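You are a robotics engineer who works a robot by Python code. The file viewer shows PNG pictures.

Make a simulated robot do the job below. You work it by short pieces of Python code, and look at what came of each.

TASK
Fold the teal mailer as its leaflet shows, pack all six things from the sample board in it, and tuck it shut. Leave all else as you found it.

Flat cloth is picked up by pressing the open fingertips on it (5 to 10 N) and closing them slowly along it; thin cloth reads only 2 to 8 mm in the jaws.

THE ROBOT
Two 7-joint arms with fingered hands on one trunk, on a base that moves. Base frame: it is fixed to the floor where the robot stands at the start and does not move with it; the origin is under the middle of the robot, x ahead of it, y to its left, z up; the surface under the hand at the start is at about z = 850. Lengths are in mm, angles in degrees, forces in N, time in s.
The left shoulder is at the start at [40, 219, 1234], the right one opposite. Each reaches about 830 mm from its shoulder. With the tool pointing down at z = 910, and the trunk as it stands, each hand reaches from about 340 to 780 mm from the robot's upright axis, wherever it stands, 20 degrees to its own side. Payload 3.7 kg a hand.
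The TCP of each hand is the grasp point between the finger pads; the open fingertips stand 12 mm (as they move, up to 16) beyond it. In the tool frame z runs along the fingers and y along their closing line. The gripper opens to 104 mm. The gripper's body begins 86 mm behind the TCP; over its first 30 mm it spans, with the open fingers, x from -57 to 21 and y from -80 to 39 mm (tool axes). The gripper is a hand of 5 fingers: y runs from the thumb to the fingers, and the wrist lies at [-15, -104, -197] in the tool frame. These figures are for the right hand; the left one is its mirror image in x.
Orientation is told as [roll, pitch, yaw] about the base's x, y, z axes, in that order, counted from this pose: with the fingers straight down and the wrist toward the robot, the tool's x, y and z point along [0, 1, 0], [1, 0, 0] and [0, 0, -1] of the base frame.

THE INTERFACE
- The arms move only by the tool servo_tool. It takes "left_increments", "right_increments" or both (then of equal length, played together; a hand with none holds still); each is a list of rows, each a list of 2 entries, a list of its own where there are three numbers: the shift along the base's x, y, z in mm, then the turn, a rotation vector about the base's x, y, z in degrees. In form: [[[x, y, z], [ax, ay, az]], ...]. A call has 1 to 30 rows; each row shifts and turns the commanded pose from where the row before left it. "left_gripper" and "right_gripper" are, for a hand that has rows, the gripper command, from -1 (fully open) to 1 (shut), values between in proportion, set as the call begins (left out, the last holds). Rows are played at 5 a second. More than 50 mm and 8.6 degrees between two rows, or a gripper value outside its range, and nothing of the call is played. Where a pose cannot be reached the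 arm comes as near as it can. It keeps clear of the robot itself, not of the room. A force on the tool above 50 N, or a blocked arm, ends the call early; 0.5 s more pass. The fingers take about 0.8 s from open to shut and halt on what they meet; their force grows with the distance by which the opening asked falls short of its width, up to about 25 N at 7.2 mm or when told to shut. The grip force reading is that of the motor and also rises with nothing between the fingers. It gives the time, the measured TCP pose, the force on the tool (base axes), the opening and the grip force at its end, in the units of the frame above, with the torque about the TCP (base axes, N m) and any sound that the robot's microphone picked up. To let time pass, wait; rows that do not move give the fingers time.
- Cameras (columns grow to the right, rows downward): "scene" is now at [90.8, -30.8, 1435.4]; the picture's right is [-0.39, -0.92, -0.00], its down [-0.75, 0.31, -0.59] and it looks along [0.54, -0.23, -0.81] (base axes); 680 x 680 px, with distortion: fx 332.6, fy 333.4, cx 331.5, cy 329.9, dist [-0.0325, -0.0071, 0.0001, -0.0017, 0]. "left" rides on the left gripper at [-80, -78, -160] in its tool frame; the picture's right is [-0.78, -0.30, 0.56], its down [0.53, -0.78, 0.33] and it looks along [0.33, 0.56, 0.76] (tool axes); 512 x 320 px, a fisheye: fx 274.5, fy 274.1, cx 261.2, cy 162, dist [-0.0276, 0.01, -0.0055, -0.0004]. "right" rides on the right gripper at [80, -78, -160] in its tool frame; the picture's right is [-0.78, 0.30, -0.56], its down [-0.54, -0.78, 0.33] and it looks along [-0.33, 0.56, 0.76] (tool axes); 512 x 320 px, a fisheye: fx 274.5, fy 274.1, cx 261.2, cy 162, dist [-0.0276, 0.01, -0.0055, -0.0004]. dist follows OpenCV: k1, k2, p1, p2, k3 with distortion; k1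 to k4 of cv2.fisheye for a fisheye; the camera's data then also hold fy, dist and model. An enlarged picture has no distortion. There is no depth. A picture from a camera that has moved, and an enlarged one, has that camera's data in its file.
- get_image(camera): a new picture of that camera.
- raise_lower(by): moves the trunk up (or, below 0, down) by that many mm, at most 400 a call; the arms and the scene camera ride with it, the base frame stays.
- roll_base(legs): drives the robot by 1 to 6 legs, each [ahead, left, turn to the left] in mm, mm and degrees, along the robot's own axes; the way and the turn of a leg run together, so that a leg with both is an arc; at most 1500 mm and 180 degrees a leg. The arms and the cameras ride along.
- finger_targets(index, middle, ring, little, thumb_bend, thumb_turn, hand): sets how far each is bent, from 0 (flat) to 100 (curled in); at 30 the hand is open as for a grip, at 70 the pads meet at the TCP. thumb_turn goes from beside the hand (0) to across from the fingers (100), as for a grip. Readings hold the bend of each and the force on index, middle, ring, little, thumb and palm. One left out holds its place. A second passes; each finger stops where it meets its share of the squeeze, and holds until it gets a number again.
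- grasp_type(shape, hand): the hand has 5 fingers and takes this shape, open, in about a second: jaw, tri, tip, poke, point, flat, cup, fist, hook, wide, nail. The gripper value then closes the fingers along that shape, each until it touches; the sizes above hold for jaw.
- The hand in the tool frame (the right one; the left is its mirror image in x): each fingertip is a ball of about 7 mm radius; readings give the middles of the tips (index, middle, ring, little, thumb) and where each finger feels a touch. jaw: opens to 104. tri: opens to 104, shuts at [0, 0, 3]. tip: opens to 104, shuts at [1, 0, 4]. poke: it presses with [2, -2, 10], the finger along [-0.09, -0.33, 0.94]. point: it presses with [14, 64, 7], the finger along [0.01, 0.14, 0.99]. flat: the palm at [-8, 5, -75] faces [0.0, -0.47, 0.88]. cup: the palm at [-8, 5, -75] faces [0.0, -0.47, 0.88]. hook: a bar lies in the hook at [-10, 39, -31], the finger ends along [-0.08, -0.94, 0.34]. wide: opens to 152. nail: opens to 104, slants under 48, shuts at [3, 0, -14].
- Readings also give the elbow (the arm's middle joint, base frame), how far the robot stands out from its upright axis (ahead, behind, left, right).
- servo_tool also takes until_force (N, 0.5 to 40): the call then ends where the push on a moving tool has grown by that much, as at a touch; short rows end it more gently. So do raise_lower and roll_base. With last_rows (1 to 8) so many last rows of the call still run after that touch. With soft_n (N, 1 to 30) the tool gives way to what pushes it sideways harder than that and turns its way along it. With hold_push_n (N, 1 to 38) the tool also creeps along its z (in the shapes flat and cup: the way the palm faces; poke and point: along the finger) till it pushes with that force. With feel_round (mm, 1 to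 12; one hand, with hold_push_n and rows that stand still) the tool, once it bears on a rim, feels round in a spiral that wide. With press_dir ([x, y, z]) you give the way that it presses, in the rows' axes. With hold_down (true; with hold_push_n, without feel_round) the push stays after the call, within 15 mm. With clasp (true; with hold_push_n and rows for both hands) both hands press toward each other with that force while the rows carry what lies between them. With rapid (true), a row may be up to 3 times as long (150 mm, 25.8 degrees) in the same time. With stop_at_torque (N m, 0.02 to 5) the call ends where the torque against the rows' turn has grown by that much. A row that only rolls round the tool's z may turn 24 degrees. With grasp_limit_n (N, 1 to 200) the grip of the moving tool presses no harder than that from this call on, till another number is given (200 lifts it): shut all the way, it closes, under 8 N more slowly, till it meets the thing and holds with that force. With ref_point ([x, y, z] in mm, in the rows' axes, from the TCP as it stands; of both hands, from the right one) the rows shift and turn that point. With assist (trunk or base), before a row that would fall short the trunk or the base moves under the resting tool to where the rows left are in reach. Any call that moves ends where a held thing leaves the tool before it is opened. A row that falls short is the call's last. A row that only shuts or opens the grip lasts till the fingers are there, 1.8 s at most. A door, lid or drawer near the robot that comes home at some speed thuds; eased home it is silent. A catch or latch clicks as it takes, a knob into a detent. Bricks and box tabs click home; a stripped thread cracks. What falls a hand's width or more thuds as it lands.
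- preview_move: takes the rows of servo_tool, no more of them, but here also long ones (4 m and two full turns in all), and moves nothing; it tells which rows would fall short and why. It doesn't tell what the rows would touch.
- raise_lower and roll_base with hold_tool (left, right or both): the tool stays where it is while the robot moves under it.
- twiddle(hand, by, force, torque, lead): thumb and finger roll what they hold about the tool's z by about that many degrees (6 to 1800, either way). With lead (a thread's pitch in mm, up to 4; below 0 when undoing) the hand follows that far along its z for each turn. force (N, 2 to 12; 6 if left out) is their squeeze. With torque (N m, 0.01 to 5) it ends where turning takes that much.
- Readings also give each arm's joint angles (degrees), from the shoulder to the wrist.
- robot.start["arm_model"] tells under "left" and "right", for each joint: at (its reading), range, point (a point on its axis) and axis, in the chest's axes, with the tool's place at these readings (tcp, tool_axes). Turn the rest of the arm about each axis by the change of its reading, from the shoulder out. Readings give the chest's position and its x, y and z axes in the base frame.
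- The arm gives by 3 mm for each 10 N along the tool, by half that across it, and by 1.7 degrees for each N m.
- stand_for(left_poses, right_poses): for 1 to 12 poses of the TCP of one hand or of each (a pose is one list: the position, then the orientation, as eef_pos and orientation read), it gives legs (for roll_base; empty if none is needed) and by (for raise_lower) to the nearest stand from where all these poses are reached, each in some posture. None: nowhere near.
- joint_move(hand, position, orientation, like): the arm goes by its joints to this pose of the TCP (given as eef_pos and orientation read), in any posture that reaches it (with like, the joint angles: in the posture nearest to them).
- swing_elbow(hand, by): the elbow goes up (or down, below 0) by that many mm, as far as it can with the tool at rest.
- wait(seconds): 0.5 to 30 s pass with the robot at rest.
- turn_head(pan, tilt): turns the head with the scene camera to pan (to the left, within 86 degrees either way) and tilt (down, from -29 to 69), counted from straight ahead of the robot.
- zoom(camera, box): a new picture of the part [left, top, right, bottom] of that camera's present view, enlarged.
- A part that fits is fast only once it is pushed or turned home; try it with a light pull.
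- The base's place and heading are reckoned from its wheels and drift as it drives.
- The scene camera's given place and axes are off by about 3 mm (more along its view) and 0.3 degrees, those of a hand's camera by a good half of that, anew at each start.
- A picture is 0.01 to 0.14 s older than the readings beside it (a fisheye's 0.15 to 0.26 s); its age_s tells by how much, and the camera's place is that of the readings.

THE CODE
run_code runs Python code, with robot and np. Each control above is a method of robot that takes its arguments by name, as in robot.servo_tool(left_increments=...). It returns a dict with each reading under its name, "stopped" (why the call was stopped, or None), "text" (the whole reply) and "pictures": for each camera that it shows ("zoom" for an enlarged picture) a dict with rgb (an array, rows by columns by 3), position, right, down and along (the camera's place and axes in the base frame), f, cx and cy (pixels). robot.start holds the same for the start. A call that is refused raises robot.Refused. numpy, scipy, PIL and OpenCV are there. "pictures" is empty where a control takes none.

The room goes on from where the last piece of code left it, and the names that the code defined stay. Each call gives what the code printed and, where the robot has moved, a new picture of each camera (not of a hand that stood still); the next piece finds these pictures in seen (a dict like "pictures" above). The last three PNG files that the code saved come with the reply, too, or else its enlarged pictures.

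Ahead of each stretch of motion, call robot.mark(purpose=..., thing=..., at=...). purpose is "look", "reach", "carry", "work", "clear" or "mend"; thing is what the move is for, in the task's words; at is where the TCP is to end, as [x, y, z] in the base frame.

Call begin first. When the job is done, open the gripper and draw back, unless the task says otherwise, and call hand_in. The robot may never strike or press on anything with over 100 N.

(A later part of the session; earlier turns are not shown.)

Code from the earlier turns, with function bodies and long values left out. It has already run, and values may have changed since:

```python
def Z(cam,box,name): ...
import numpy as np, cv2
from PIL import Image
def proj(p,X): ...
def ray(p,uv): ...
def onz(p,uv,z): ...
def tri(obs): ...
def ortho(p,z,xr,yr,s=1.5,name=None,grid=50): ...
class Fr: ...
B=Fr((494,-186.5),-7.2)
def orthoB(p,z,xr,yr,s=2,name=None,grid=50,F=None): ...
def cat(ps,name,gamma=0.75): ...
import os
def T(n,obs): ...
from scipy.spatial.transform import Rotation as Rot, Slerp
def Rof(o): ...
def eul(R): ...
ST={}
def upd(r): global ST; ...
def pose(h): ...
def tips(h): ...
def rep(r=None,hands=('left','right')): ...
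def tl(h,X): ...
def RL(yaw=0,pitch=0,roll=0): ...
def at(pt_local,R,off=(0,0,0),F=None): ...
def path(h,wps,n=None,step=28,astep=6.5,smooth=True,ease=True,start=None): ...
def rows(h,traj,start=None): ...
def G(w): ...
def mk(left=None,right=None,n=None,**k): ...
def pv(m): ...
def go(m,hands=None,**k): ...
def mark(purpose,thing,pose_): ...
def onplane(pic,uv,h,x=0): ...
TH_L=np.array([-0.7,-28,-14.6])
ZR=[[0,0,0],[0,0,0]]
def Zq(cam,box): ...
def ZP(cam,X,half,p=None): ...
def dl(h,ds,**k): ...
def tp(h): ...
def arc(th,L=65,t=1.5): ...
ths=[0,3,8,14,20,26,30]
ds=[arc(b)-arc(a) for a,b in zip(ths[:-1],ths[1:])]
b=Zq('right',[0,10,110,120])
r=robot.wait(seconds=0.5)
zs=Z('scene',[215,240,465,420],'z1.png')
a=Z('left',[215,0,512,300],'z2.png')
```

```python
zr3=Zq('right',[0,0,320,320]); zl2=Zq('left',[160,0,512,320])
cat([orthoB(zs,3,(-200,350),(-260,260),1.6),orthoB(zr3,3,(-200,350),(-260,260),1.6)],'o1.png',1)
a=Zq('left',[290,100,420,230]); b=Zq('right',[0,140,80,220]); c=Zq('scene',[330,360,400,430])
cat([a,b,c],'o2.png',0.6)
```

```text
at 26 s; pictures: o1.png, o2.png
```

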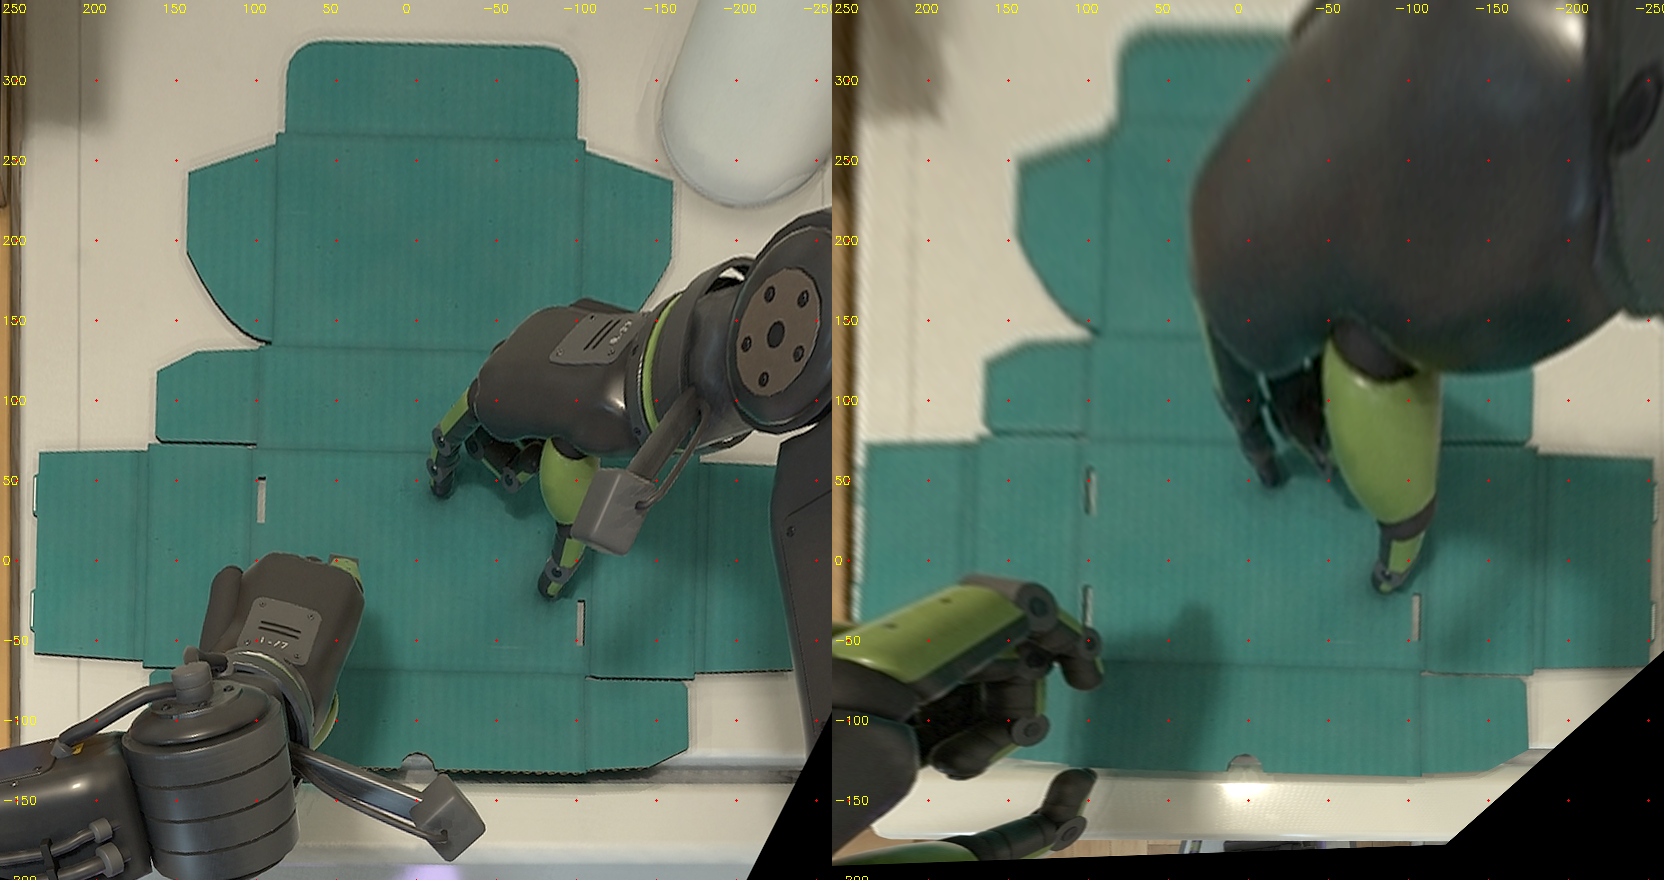

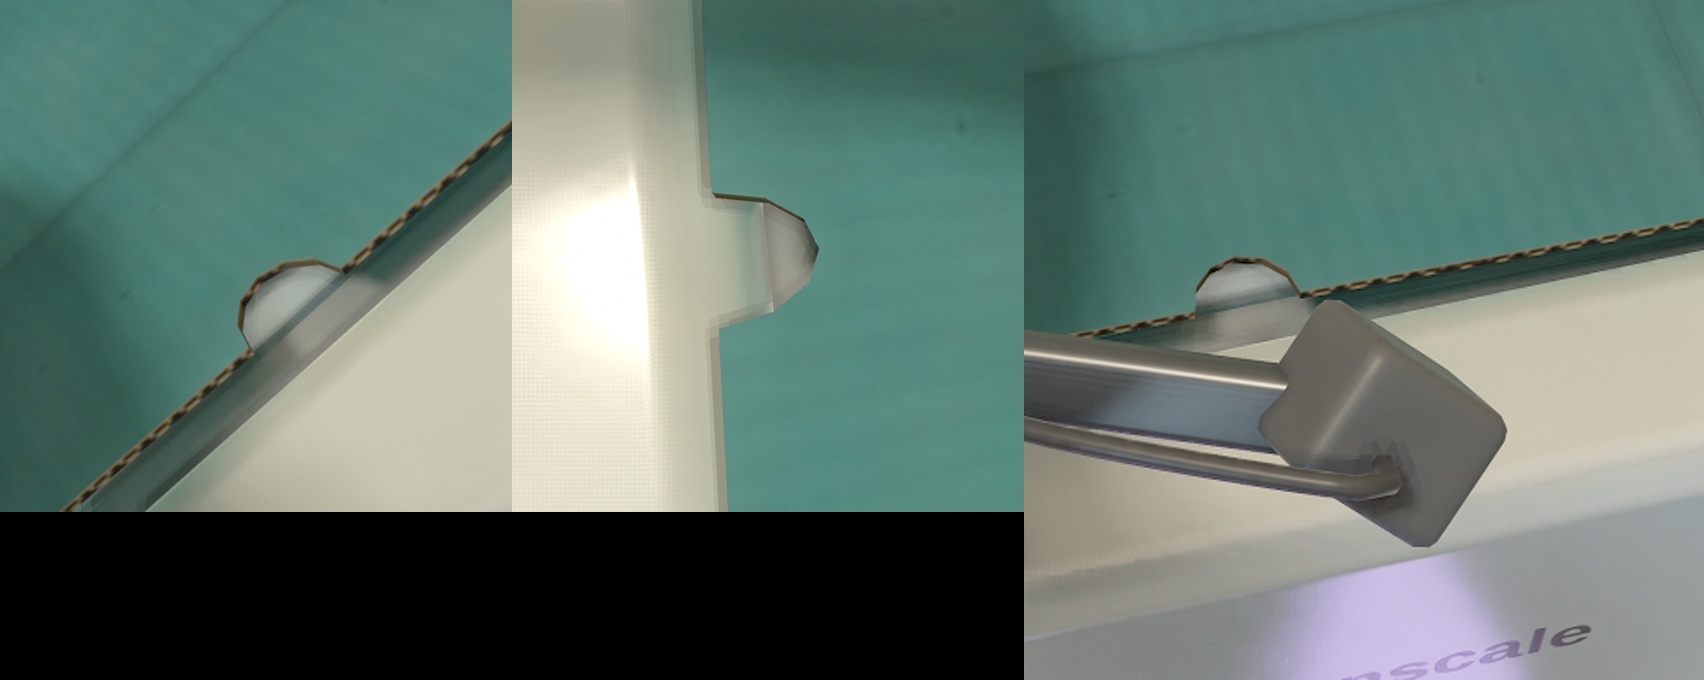

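```python
T('notchR',[(a,(345,270)),(b,(208,328)),(c,(276,293))])
T('notchL',[(a,(252,349)),(b,(202,193)),(c,(171,316))])
e=Zq('right',[0,0,130,130]); brd3=Zq('scene',[130,290,250,410]); f=Zq('left',[0,60,120,180])
cat([e,brd3,f],'o1.png',0.7)
```

```text
notchR [-131.3  -10.5    8.2] [1.9 0.2 2. ]
notchL [-130.8   11.7    7.9] [2.5 0.4 2.7]
at 26 s; pictures: o1.png
```

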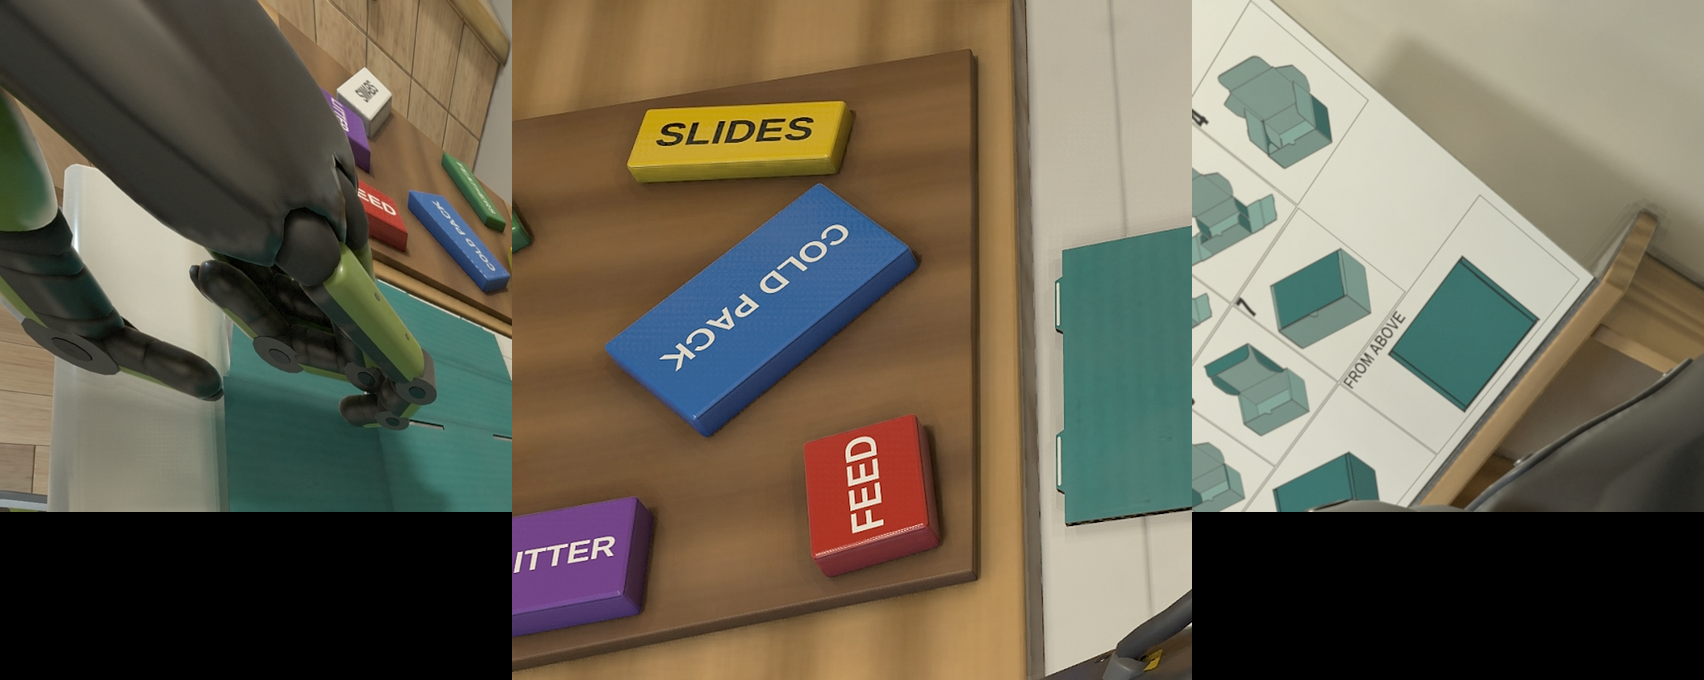

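```python
T('cold far-right top',[(e,(483,278)),(brd3,(911-512,249))])
T('cold near-left top',[(e,(408,195)),(brd3,(697-512,417))])
T('feed far-right top',[(e,(407,236)),(brd3,(917-512,416))])
g=Zq('scene',[180,200,260,280])
Image.fromarray(g['rgb']).save('z1.png')
for z in (0,-10,10): print(z,B.l(onz(brd3,(972-512,50),850+z)),B.l(onz(brd3,(972-512,572),850+z)),B.l(onz(brd3,(1020-512,300),850+z)),B.l(onz(brd3,(1033-512,300),850+z)))
```

```text
cold far-right top [ 65.1 288.   23.4] [0.9 0.9]
cold near-left top [  6.8 363.5  19.9] [1.1 1.1]
feed far-right top [-10.9 285.3  22.6] [2.4 2.4]
0 [190.71080628 271.10053562   0.        ] [-68.53681625 271.96189233   0.        ] [ 48.47410124 253.19344725   0.        ] [ 47.33780335 248.21949566   0.        ]
-10 [201.0859695  273.87004879 -10.        ] [-62.56762894 274.74604446 -10.        ] [ 56.43191733 255.65862512 -10.        ] [ 55.27630778 250.60014003 -10.        ]
10 [180.33564307 268.33102246  10.        ] [-74.50600355 269.1777402   10.        ] [ 40.51628516 250.72826937  10.        ] [ 39.39929893 245.83885129  10.        ]
at 26 s; pictures: z1.png
```

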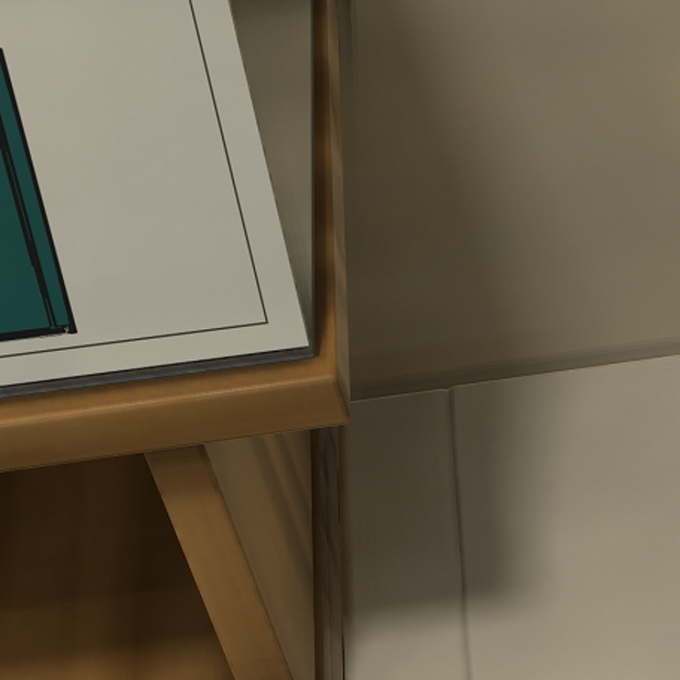

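```python
T('leaflet corner',[(g,(308,346)),(f,(400,277))])
T('shelf corner top',[(g,(333,374)),(f,(420,282))])
print(ST['left_fingertips'], ST['left_bend'])
```

```text
leaflet corner [200.  217.4 154. ] [0.3 0.3]
shelf corner top [202.9 214.2 142.7] [0.2 0.2]
[[-1.8, 27.7, -13.8], [9.1, -4.8, -46.7], [24.5, -7.5, -55.0], [35.7, -7.4, -61.8], [-1.2, -27.6, -15.1]] [65.0, 93.0, 95.0, 96.0, 43.0, 100.0]
at 26 s; pictures: none, as the robot has not moved
```

```python
p,R=pose('right'); pl_=B.l(p)
tgt=(B.w(pl_+np.array([-59,16,0])),Rot.from_euler('z',1.5,degrees=True).as_matrix()@R)
mark("work","teal mailer: slide it so the front wall overhangs",tgt)
m=mk(None,[tgt],n=9); m['right_increments']=[ZR]*2+m['right_increments']
r=go(m,hold_push_n=12,hold_down=True); tp('right')
zs=Zq('scene',[215,240,465,440]); zr3=Zq('right',[0,0,320,320])
cat([orthoB(zs,3,(-250,300),(-260,290),1.5),orthoB(zr3,3,(-250,300),(-260,290),1.5)],'o1.png',1)
```

```text
t 28.6 stopped: None {}
  >> ["right joints allow a turn about the tool's z of: [120.0, -180.0]"]
right tcp [-39.7 -31.6  14.2] rpy [-0.2 -0.2 48.4] F [ 4.7  0.2 10. ] w 77.9 ff [4.1, 0.0, 0.1, 0.0, 6.5, 0.0] elbow [-351. -252.  127.] q [ 12.  33. -13. 109.  49. -75. -18.]
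right index [-8.5  2.4  9.8] thumb [-70.7 -67.3  10.4]
at 29 s; pictures: scene, right, o1.png
```

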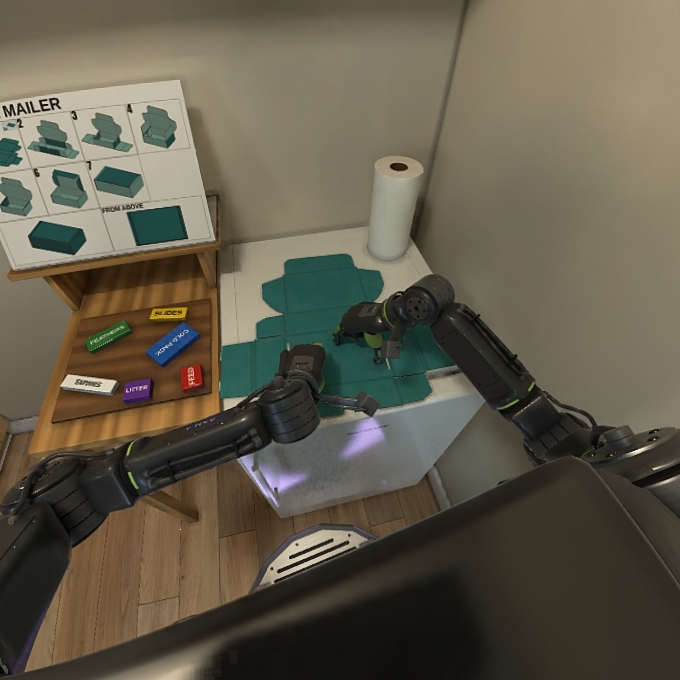

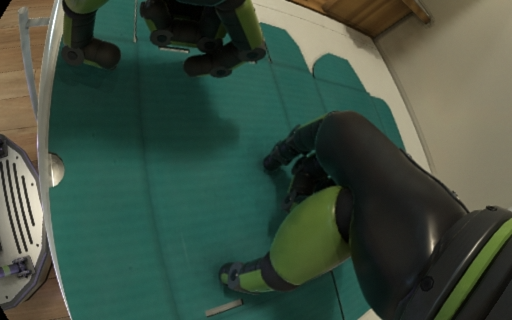

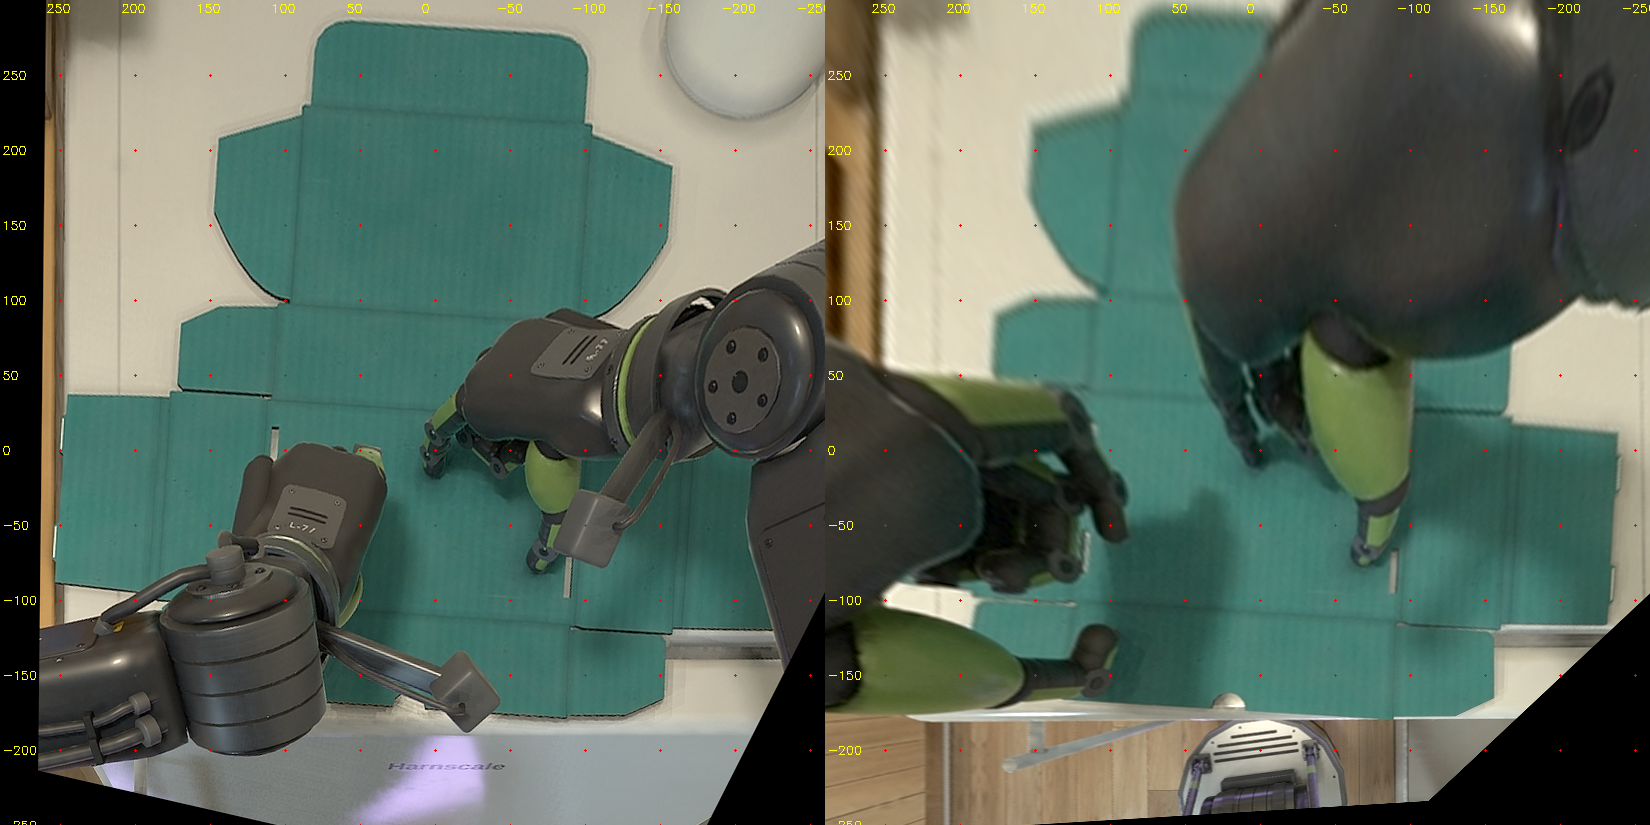

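```python
DU,DV,HW,LID,TK=68.7,107.6,65.0,134.3,58.0
def rotax(ax,deg): return Rot.from_rotvec(np.array(ax,float)*np.radians(deg)).as_matrix()
def model(A):
    "panels in the mailer's frame; A: fold angles"
    g=lambda k:A.get(k,0.); P={}; w0=2.6
    def mkp(o,ex,ey,poly): return np.array([o+a*ex+b*ey for a,b in poly])
    U,V,W=np.eye(3)
    P['base']=mkp(W*w0,U,V,[(-DU,-DV),(-DU,DV),(DU,DV),(DU,-DV)])
    for s in(1,-1):
        for q in (1,-1): P[f'slot{s}{q}']=mkp(W*w0,U*q,V*s,[(22.3,99.3),(51,99.3),(51,103.7),(22.3,103.7)])
    for nm,s in(('F',-1),('B',1)):
        t=np.radians(g(nm)); o=W*w0+U*s*DU; d=U*s*np.cos(t)+W*np.sin(t); n=-U*s*np.sin(t)+W*np.cos(t)
        P[nm]=mkp(o,d,V,[(0,-105),(HW,-105),(HW,105),(0,105)])
        for sn,q in(('L',1),('R',-1)):
            e=np.radians(g(nm+sn)); P[nm+sn]=mkp(o+V*q*104.5,d,V*q*np.cos(e)+n*np.sin(e),[(3.5,0),(3.5,62),(6,64.5),(47,64.5),(61,40),(63,0)])
        if nm=='B':
            o2=o+d*HW; t2=t+np.radians(g('lid')); d2=U*np.cos(t2)+W*np.sin(t2); n2=-U*np.sin(t2)+W*np.cos(t2)
            P['lid']=mkp(o2,d2,V,[(0,-97),(LID,-97),(LID,97),(0,97)])
            for sn,q in(('L',1),('R',-1)):
                e=np.radians(g('D'+sn)); P['D'+sn]=mkp(o2+V*q*97,d2,V*q*np.cos(e)+n2*np.sin(e),[(2,0),(7,15),(22,32),(59,56),(107,56),(127,0)])
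            t3=t2+np.radians(g('tuck')); d3=U*np.cos(t3)+W*np.sin(t3)
            P['tuck']=mkp(o2+d2*LID,d3,V,[(0,-92),(38,-92),(52,-86),(TK,-72),(TK,72),(52,86),(38,92),(0,92)])
    for nm,q in(('L',1),('R',-1)):
        t=np.radians(g(nm)); o=W*w0+V*q*DV; d=V*q*np.cos(t)+W*np.sin(t)
        P[nm]=mkp(o,d,U,[(0,-70),(65.8,-70),(65.8,70),(0,70)]); o=o+d*65.8
        t+=np.radians(g(nm+'s')); d=V*q*np.cos(t)+W*np.sin(t)
        P[nm+'s']=mkp(o,d,U,[(0,-65.7),(6.5,-65.7),(6.5,65.7),(0,65.7)]); o=o+d*6.5
        t+=np.radians(g(nm+'i')); d=V*q*np.cos(t)+W*np.sin(t)
        P[nm+'i']=mkp(o,d,U,[(0,-65.7),(63,-63.5),(63,-50),(66,-48),(66,-25),(63,-23),(63,23),(66,25),(66,48),(63,50),(63,63.5),(0,65.7)])
    return P
def KF(u,v,yaw):
    o=B.w([u,v,0]); return Fr(o,B.yaw+yaw)
def draw(p,K,A,gamma=0.7,col=(255,255,0),extra=None):
    im=np.clip((p['rgb']/255.)**gamma*255,0,255).astype(np.uint8).copy()
    for k,Q in model(A).items():
        pts=np.concatenate([np.linspace(Q[i],Q[(i+1)%len(Q)],6) for i in range(len(Q))])
        X=K.w(pts)
        if ((X-p['position'])@p['along']).min()<5: continue
        uv=proj(p,X); cv2.polylines(im,[np.round(uv*8).astype(np.int32)],True,col,1,cv2.LINE_AA,3)
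    return im
K=KF(-42,11.5,-3.8); A={'F':4}
cat([draw(zs,K,A),draw(zr3,K,A)],'o1.png',1)
e=Zq('scene',[195,330,255,410]); cat([e],'o2.png',0.7)
```

```text
at 29 s; pictures: o1.png, o2.png
```

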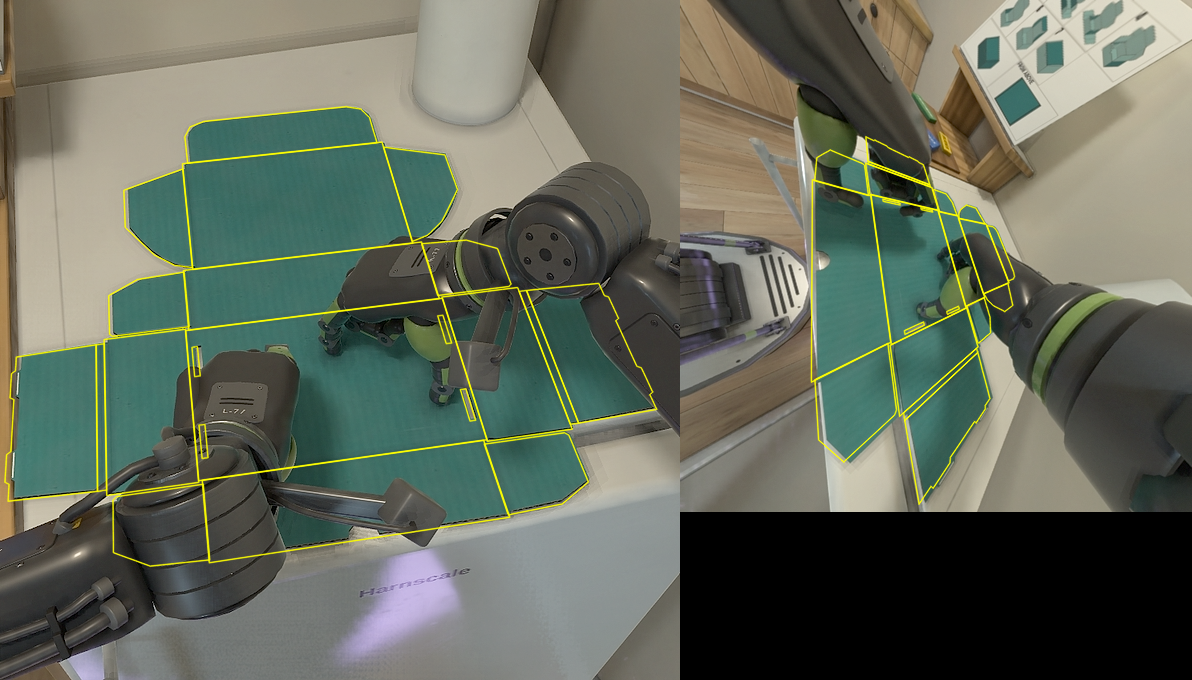

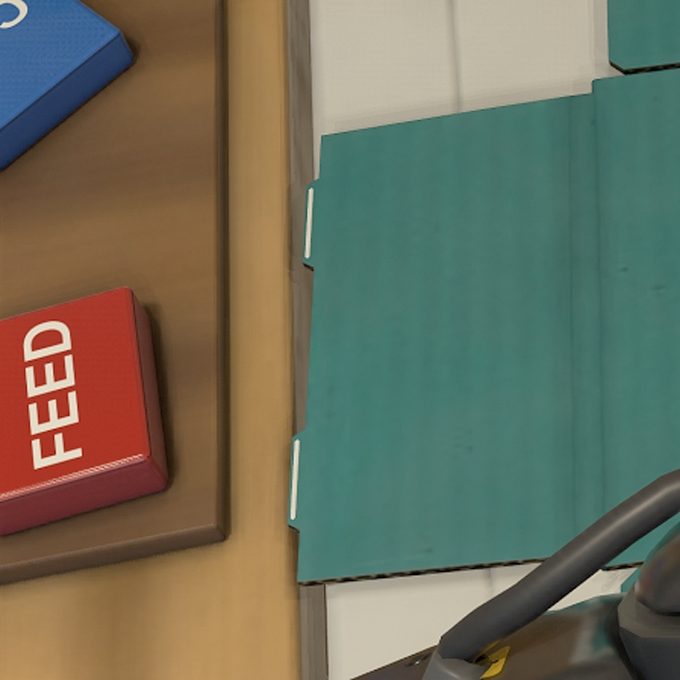

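```python
robot.mark(purpose="work", thing="teal mailer: hold the base down", at=ST['right_eef_pos'])
r=robot.servo_tool(right_increments=[ZR]*4,hold_push_n=21,hold_down=True); rep(r,['right'])
Rl=RL(-25,28)
w=[at([-178,72,30],RL(-22,22),TH_L),at([-189,72,12],RL(-25,27),TH_L),at([-187,72,-1],Rl,TH_L)]
mark("mend","teal mailer: get under the front wall again",w[-1])
m=mk(w,step=20); pv(m)
r=go(m); tp('left')
a=Zq('left',[200,160,360,320]); b=Zq('right',[0,0,130,130]); cat([a,b],'o1.png',0.55)
```

```text
t 29.9 stopped: None {}
  >> ["right joints allow a turn about the tool's z of: [110.0, -180.0]"]
right tcp [-39.3 -31.2  14. ] rpy [-0.3 -0.6 48.5] F [ 1.3 -1.6 22.4] w 75.9 ff [9.7, 0.0, 0.0, 0.0, 12.5, 0.0] elbow [-349. -246.  128.] q [ 12.  33. -13. 109.  49. -74. -19.]
7 rows: every row is in reach
left fingertips at the last pose, as now bent (base frame): [[360.0, -118.0, 874.0], [329.0, -87.0, 889.0], [332.0, -70.0, 895.0], [334.0, -58.0, 900.0], [318.0, -92.0, 849.0]]
t 31.8 stopped: None {}
  >> ["left joints allow a turn about the tool's z of: [150.0, -70.0]"]
left tcp [-158.5   59.7    1. ] rpy [  0.1 -28.  -25.2] F [-0.5  0.7  3.1] w 40.4 ff [0.1, 0.0, 0.1, 0.0, 2.3, 0.0] elbow [-324.  447.  142.] q [ 38.  18. -97. 113. -27. -69.  79.]
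left index [-143.    50.4   26.2] thumb [-187.5   72.     1.4]
at 32 s; pictures: scene, left, o1.png
```

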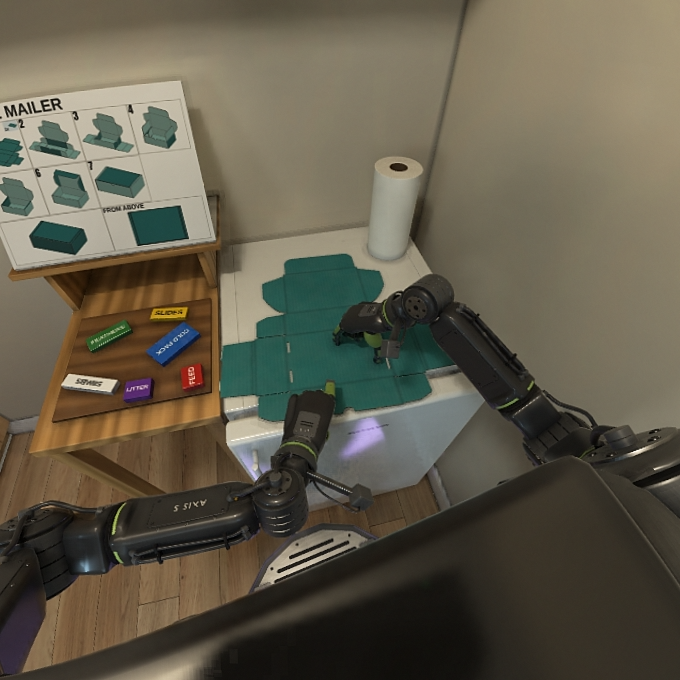

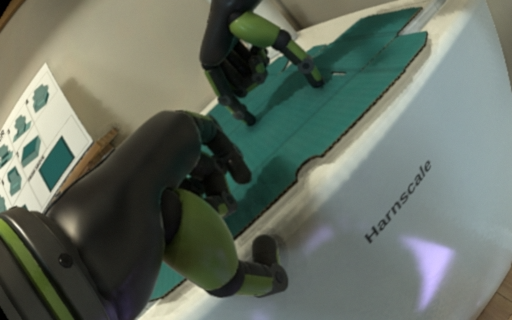

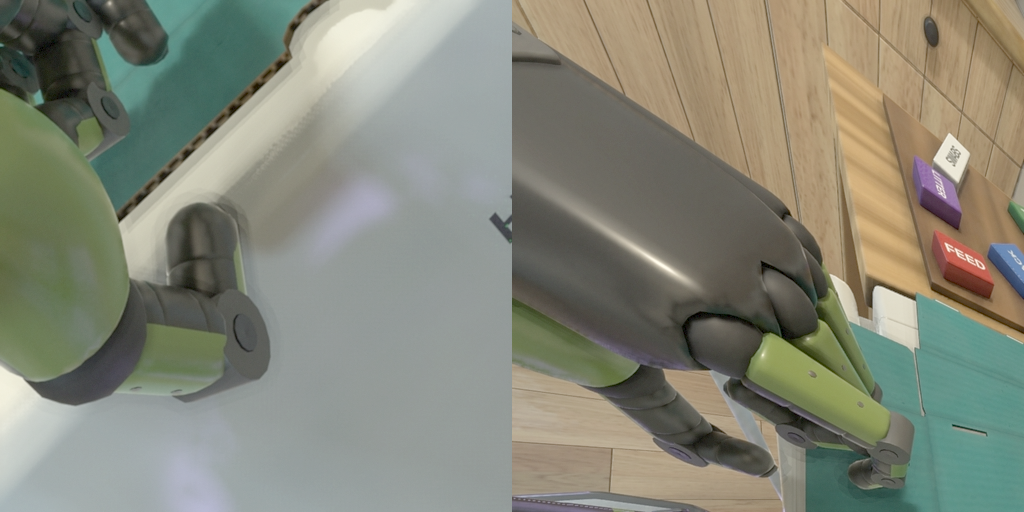

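```python
def dk(h,ds,**k):
    "rows of plain shifts in the mailer's axes"
    return go({h+'_increments':[[[float(x) for x in K.R@np.array(d,float)],[0,0,0]] for d in ds]},**k)
def tk(h): 
    t=K.l(tips(h)); print(h,'K index',np.round(t[0],1),'thumb',np.round(t[4],1),'F',np.round(np.array(ST[h+'_force'])@K.R,1)); return t
r=dk('left',[(0,0,5.2),(3,0,0.3)]+[(2,0,0)]*7,until_force=5); tk('left'); print(ST['left_fingertips'],ST.get('left_touches'))
a=Zq('left',[200,160,360,320]); b=Zq('right',[0,60,90,150]); cat([a,b],'o1.png',0.55); print(r['text'])
```

```text
t 34.4 stopped: stopped in row 9 (left hand): the force on the tool changed by as much as was asked; the commanded pose now lies on the row's line, as far along as the tool got {}
  >> ["left joints allow a turn about the tool's z of: [150.0, -70.0]", "stopped in row 9 (left hand): the force on the tool changed by as much as was asked; the commanded pose now lies on the row's line, as far along as the tool got"]
left tcp [-143.3   58.8    5.1] rpy [  0.1 -28.  -25.2] F [-2.2 -0.8  0.8] w 40.6 ff [0.0, 0.0, 0.0, 0.0, 2.6, 0.0] elbow [-318.  442.  144.] q [ 39.  17. -95. 112. -25. -68.  78.]
left K index [-88.1  32.2  30.3] thumb [-134.3   50.     5.2] F [-2.2 -0.9  0.8]
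[[-1.8, 27.7, -13.8], [9.1, -4.8, -46.7], [24.5, -7.5, -55.0], [35.7, -7.4, -61.8], [-2.1, -27.7, -14.9]] None
time: 34.4
left_eef_pos: [359.2, -110.2, 855.1]
left_orientation: [0.1, -28.0, -32.4]
left_force: [-2.3, -0.5, 0.8]
left_moment: [-0.01, 0.07, 0.02]
left_grip_width: 40.6
left_grip_force: 0.0
left_shape: nail
left_bend: [65.0, 93.0, 95.0, 96.0, 43.0, 100.0]
left_finger forces: [0.0, 0.0, 0.0, 0.0, 2.6, 0.0]
left_fingertips: [[-1.8, 27.7, -13.8], [9.1, -4.8, -46.7], [24.5, -7.5, -55.0], [35.7, -7.4, -61.8], [-2.1, -27.7, -14.9]]
left_touch: [-, -, -, -, [0.7, -28.5, -11.8]]
left_joint angles: [39.4, 17.2, -95.4, 112.0, -24.8, -67.5, 78.1]
left_elbow: [234.0, 292.1, 994.2]
right_eef_pos: [449.9, -213.7, 864.8]
right_orientation: [-0.2, -0.2, 41.3]
right_force: [0.5, -3.1, 19.4]
right_still pressing with: 21
right_moment: [-0.1, 0.21, 0.04]
right_grip_width: 76.1
right_grip_force: 0.0
right_shape: nail
right_bend: [40.0, 93.0, 95.0, 96.0, 41.0, 99.0]
right_finger forces: [8.1, 0.0, 0.0, 0.0, 11.9, 0.0]
right_fingertips: [[0.3, 46.3, 3.8], [-9.5, -4.4, -47.6], [-24.2, -7.4, -55.9], [-36.0, -9.2, -61.2], [0.1, -46.4, 2.9]]
right_touch: [[2.3, 51.7, 10.6], -, -, -, [3.5, -52.0, 11.5]]
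right_joint angles: [12.2, 33.1, -13.4, 108.7, 48.7, -74.5, -18.6]
right_elbow: [114.0, -391.3, 975.7]
left joints allow a turn about the tool's z of: [150.0, -70.0]
trunk travel left (down, up): [-472.0, 0.0]
robot x, y, heading: [-0.9, -0.6, 0.0]
stands out: [507.0, 289.0, 350.0, 463.0]
chest position: [-0.2, -1.8, 1233.6]
chest axes: [[1.0, -0.0001, 0.0005], [0.0001, 1.0, 0.0006], [-0.0005, -0.0006, 1.0]]
head pan, tilt: [-20.0, 51.9]
stopped in row 9 (left hand): the force on the tool changed by as much as was asked; the commanded pose now lies on the row's line, as far along as the tool got
at 34 s; pictures: scene, left, o1.png
```

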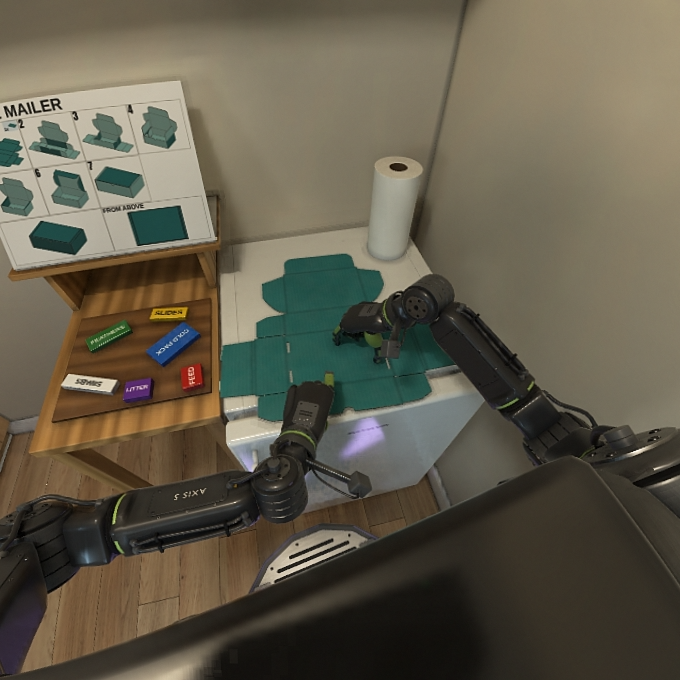

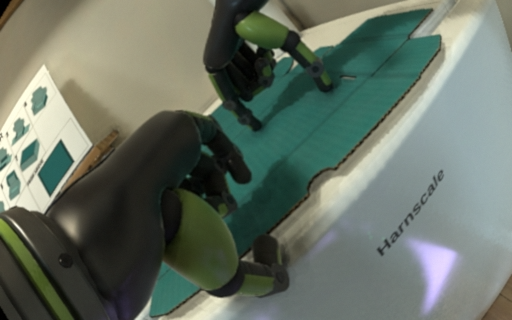

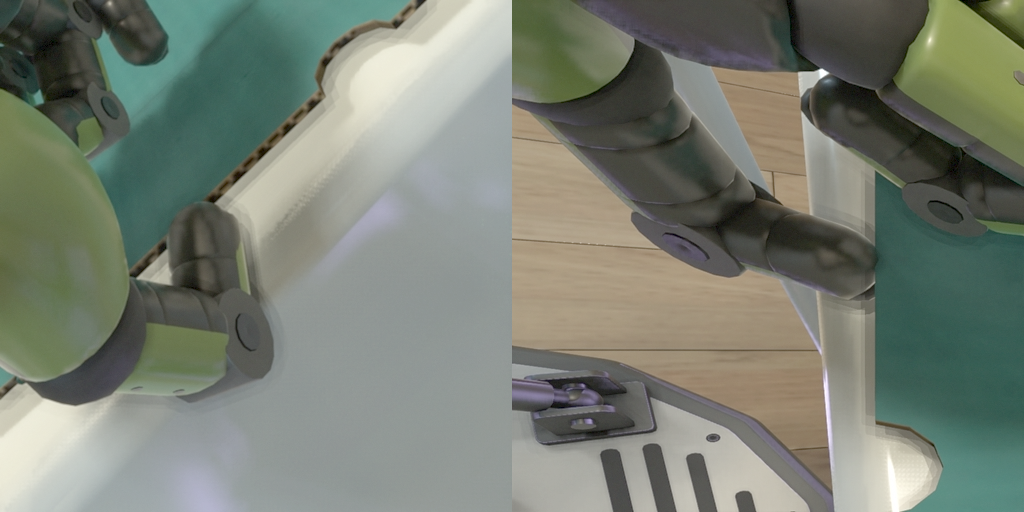

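```python
def dots(im,p,pts,col=(255,0,0)):
    for X in pts:
        c=proj(p,X)
        if np.all(np.abs(c)<5000): cv2.circle(im,(int(c[0]),int(c[1])),3,col,-1)
    return im
b2=Zq('right',[0,60,260,320]); 
cat([dots(draw(b,K,A),b,tips('left')),dots(draw(b2,K,A),b2,np.r_[tips('left'),tips('right')]),dots(draw(a,K,A),a,tips('left'))],'o1.png',1)
```

```text
at 34 s; pictures: o1.png
```

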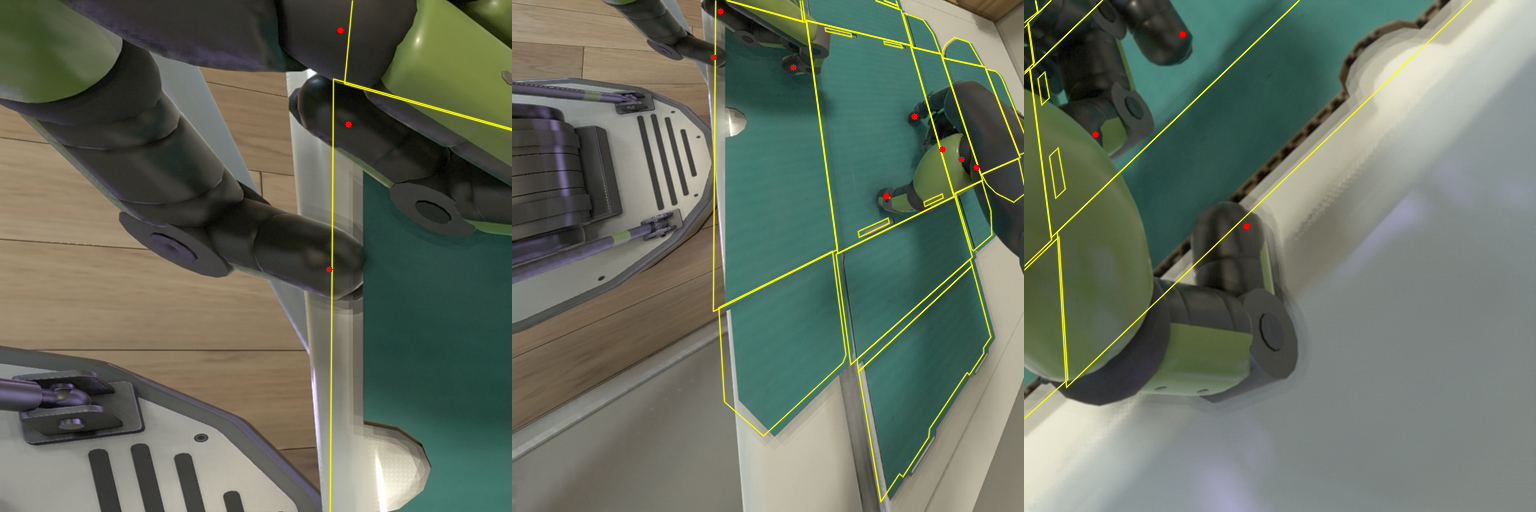

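```python
K=KF(-37.5,11.2,-3.8)
p,R=pose('left'); c0=tips('left')[4]+K.R@np.array([6.5,0,0]); off=(c0-p)@R; c0k=K.l(c0); print(c0k,off)
def arcp(th,r): return np.array([-DU-r*np.cos(np.radians(th)),0,1.5+r*np.sin(np.radians(th))])
th0=np.degrees(np.arctan2(c0k[2]-1.5,-DU-c0k[0])); r0=np.hypot(c0k[2]-1.5,-DU-c0k[0]); print(th0,r0)
tr=[]
for th,dr,pi in [(th0,2,28),(th0+3,3,29),(13,3.5,31),(20,4,33),(27,4.3,35),(34,4.6,37),(41,5,38),(48,5.5,39),(53,6,40),(55,6,40)]:
    q=arcp(th,r0-dr); q[1]=c0k[1]; tr.append(at(q,RL(-25,pi),off,K))
mark("work","teal mailer: fold the front wall up",tr[-1])
m={'left_increments':rows('left',tr)+[ZR]*2}
r=go(m); tk('left'); tk('right'); print(ST['left_fingertips'],ST.get('left_touch'))
a=Zq('left',[200,160,360,320]); b=Zq('right',[0,0,200,200]); cat([a,b],'o1.png',0.55)
```

```text
[-132.28065351   49.98332516    5.24830064] [  0.2667367  -22.35652231 -12.05468745]
3.373880419212178 63.69104535372419
t 37.3 stopped: None {}
  >> ["left joints allow a turn about the tool's z of: [150.0, -70.0]"]
left tcp [-114.6   58.5   54.5] rpy [ -0.  -39.9 -25.1] F [-5.6  2.1  1. ] w 40.2 ff [0.1, 0.0, 0.0, 0.1, 6.1, 0.0] elbow [-319.  454.  149.] q [ 40.  19. -94. 113. -36. -64.  82.]
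left K index [-69.2  35.9  82.9] thumb [-109.6   49.5   49.2] F [-5.7  1.7  1. ]
right K index [ 26.9 -10.4  12. ] thumb [-27.3 -78.7  11.2] F [ 2.  -3.7 20.4]
[[-1.8, 27.7, -13.8], [9.1, -4.8, -46.7], [24.5, -7.5, -55.0], [35.7, -7.4, -61.8], [-3.8, -26.5, -15.3]] [None, None, None, None, [-0.4, -20.6, -8.5]]
at 37 s; pictures: scene, left, o1.png
```

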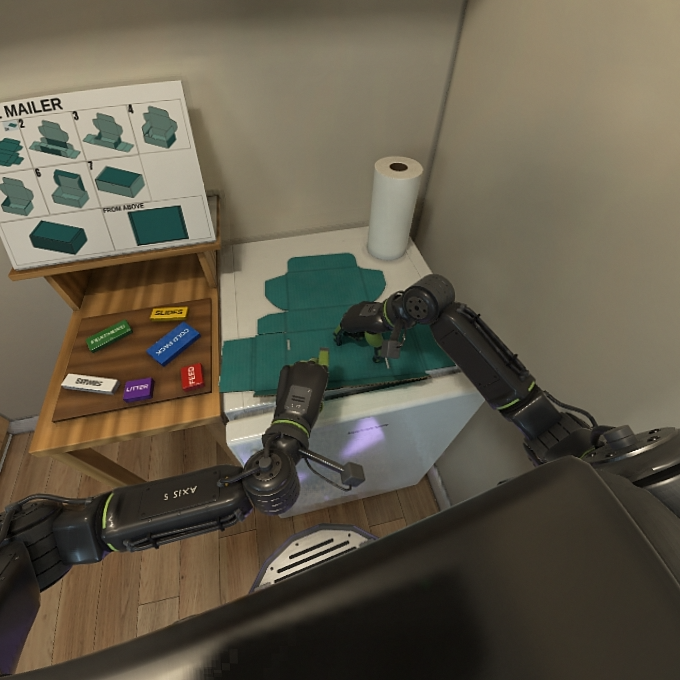

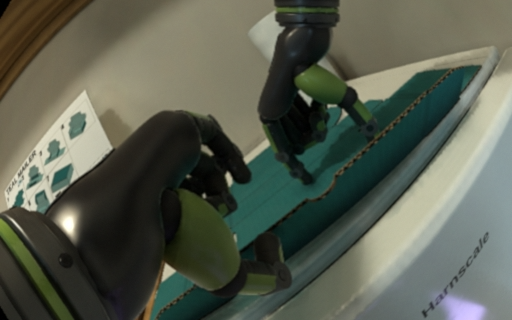

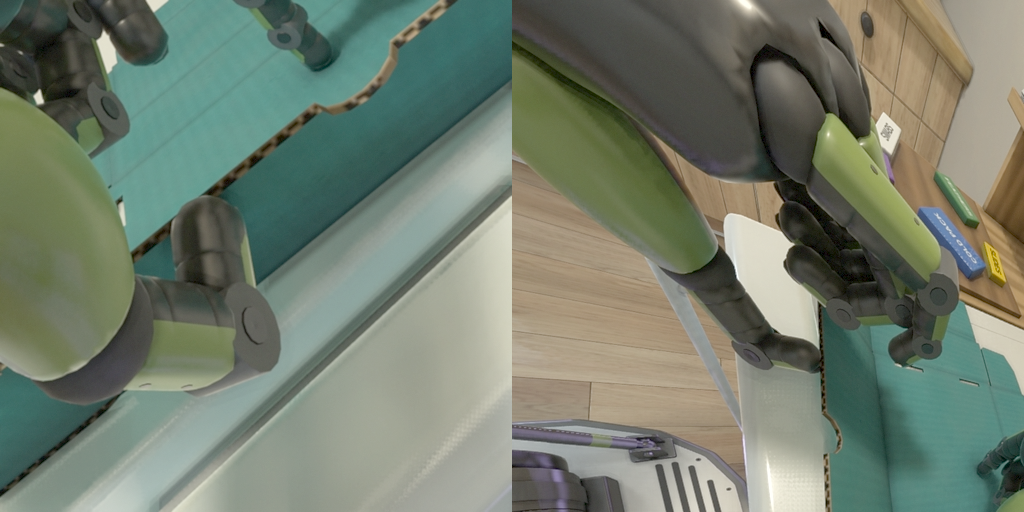

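```python
def wallpt(th,r,n,v,s=-1):
    "point at r along the front (s=-1) or back (s=1) wall folded th, n outside of it"
    t=np.radians(th); return np.array([s*(DU+r*np.cos(t)+n*np.sin(t)),v,1.5+r*np.sin(t)-n*np.cos(t)])
TH_L=np.array([-1.5,-27.6,-14.9])
tr=[at(wallpt(th,r_,8.3,51),RL(-25,pi),TH_L,K) for th,r_,pi in [(63,60,39),(71,58,37),(80,56,35),(89,55,33),(97,55,31),(104,55,30),(109,55,30),(112,55,30)]]
r=go({'left_increments':rows('left',tr)+[ZR]*3}); tk('left'); tk('right'); print(ST['left_fingertips'],ST.get('left_touch'),ST.get('right_touch'))
zs=Zq('scene',[215,240,465,440]); b=Zq('right',[0,0,300,300]); cat([draw(zs,K,{'F':110}),draw(b,K,{'F':110})],'o1.png',1)
```

```text
t 40.0 stopped: None {}
  >> ["left joints allow a turn about the tool's z of: [150.0, -70.0]"]
left tcp [-60.6  52.2  56.3] rpy [ -0.4 -30.3 -24.6] F [-3.7 -0.4 -0.2] w 40.4 ff [0.0, 0.0, 0.0, 0.0, 3.6, 0.0] elbow [-275.  434.  182.] q [ 49.  15. -89. 106. -14. -62.  75.]
left K index [-10.6  31.8  82.2] thumb [-56.3  48.4  55.6] F [-3.7 -0.6 -0.2]
right K index [27.7 -6.4 10.4] thumb [-26.7 -78.6  10.9] F [ 2.3  1.9 20.7]
[[-1.8, 27.7, -13.8], [9.1, -4.8, -46.7], [24.5, -7.5, -55.0], [35.7, -7.4, -61.8], [-2.5, -27.8, -15.4]] [None, None, None, None, [0.4, -21.3, -6.8]] [[3.2, 50.5, 11.6], None, None, None, [3.4, -50.8, 10.3]]
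at 40 s; pictures: scene, right, left, o1.png
```

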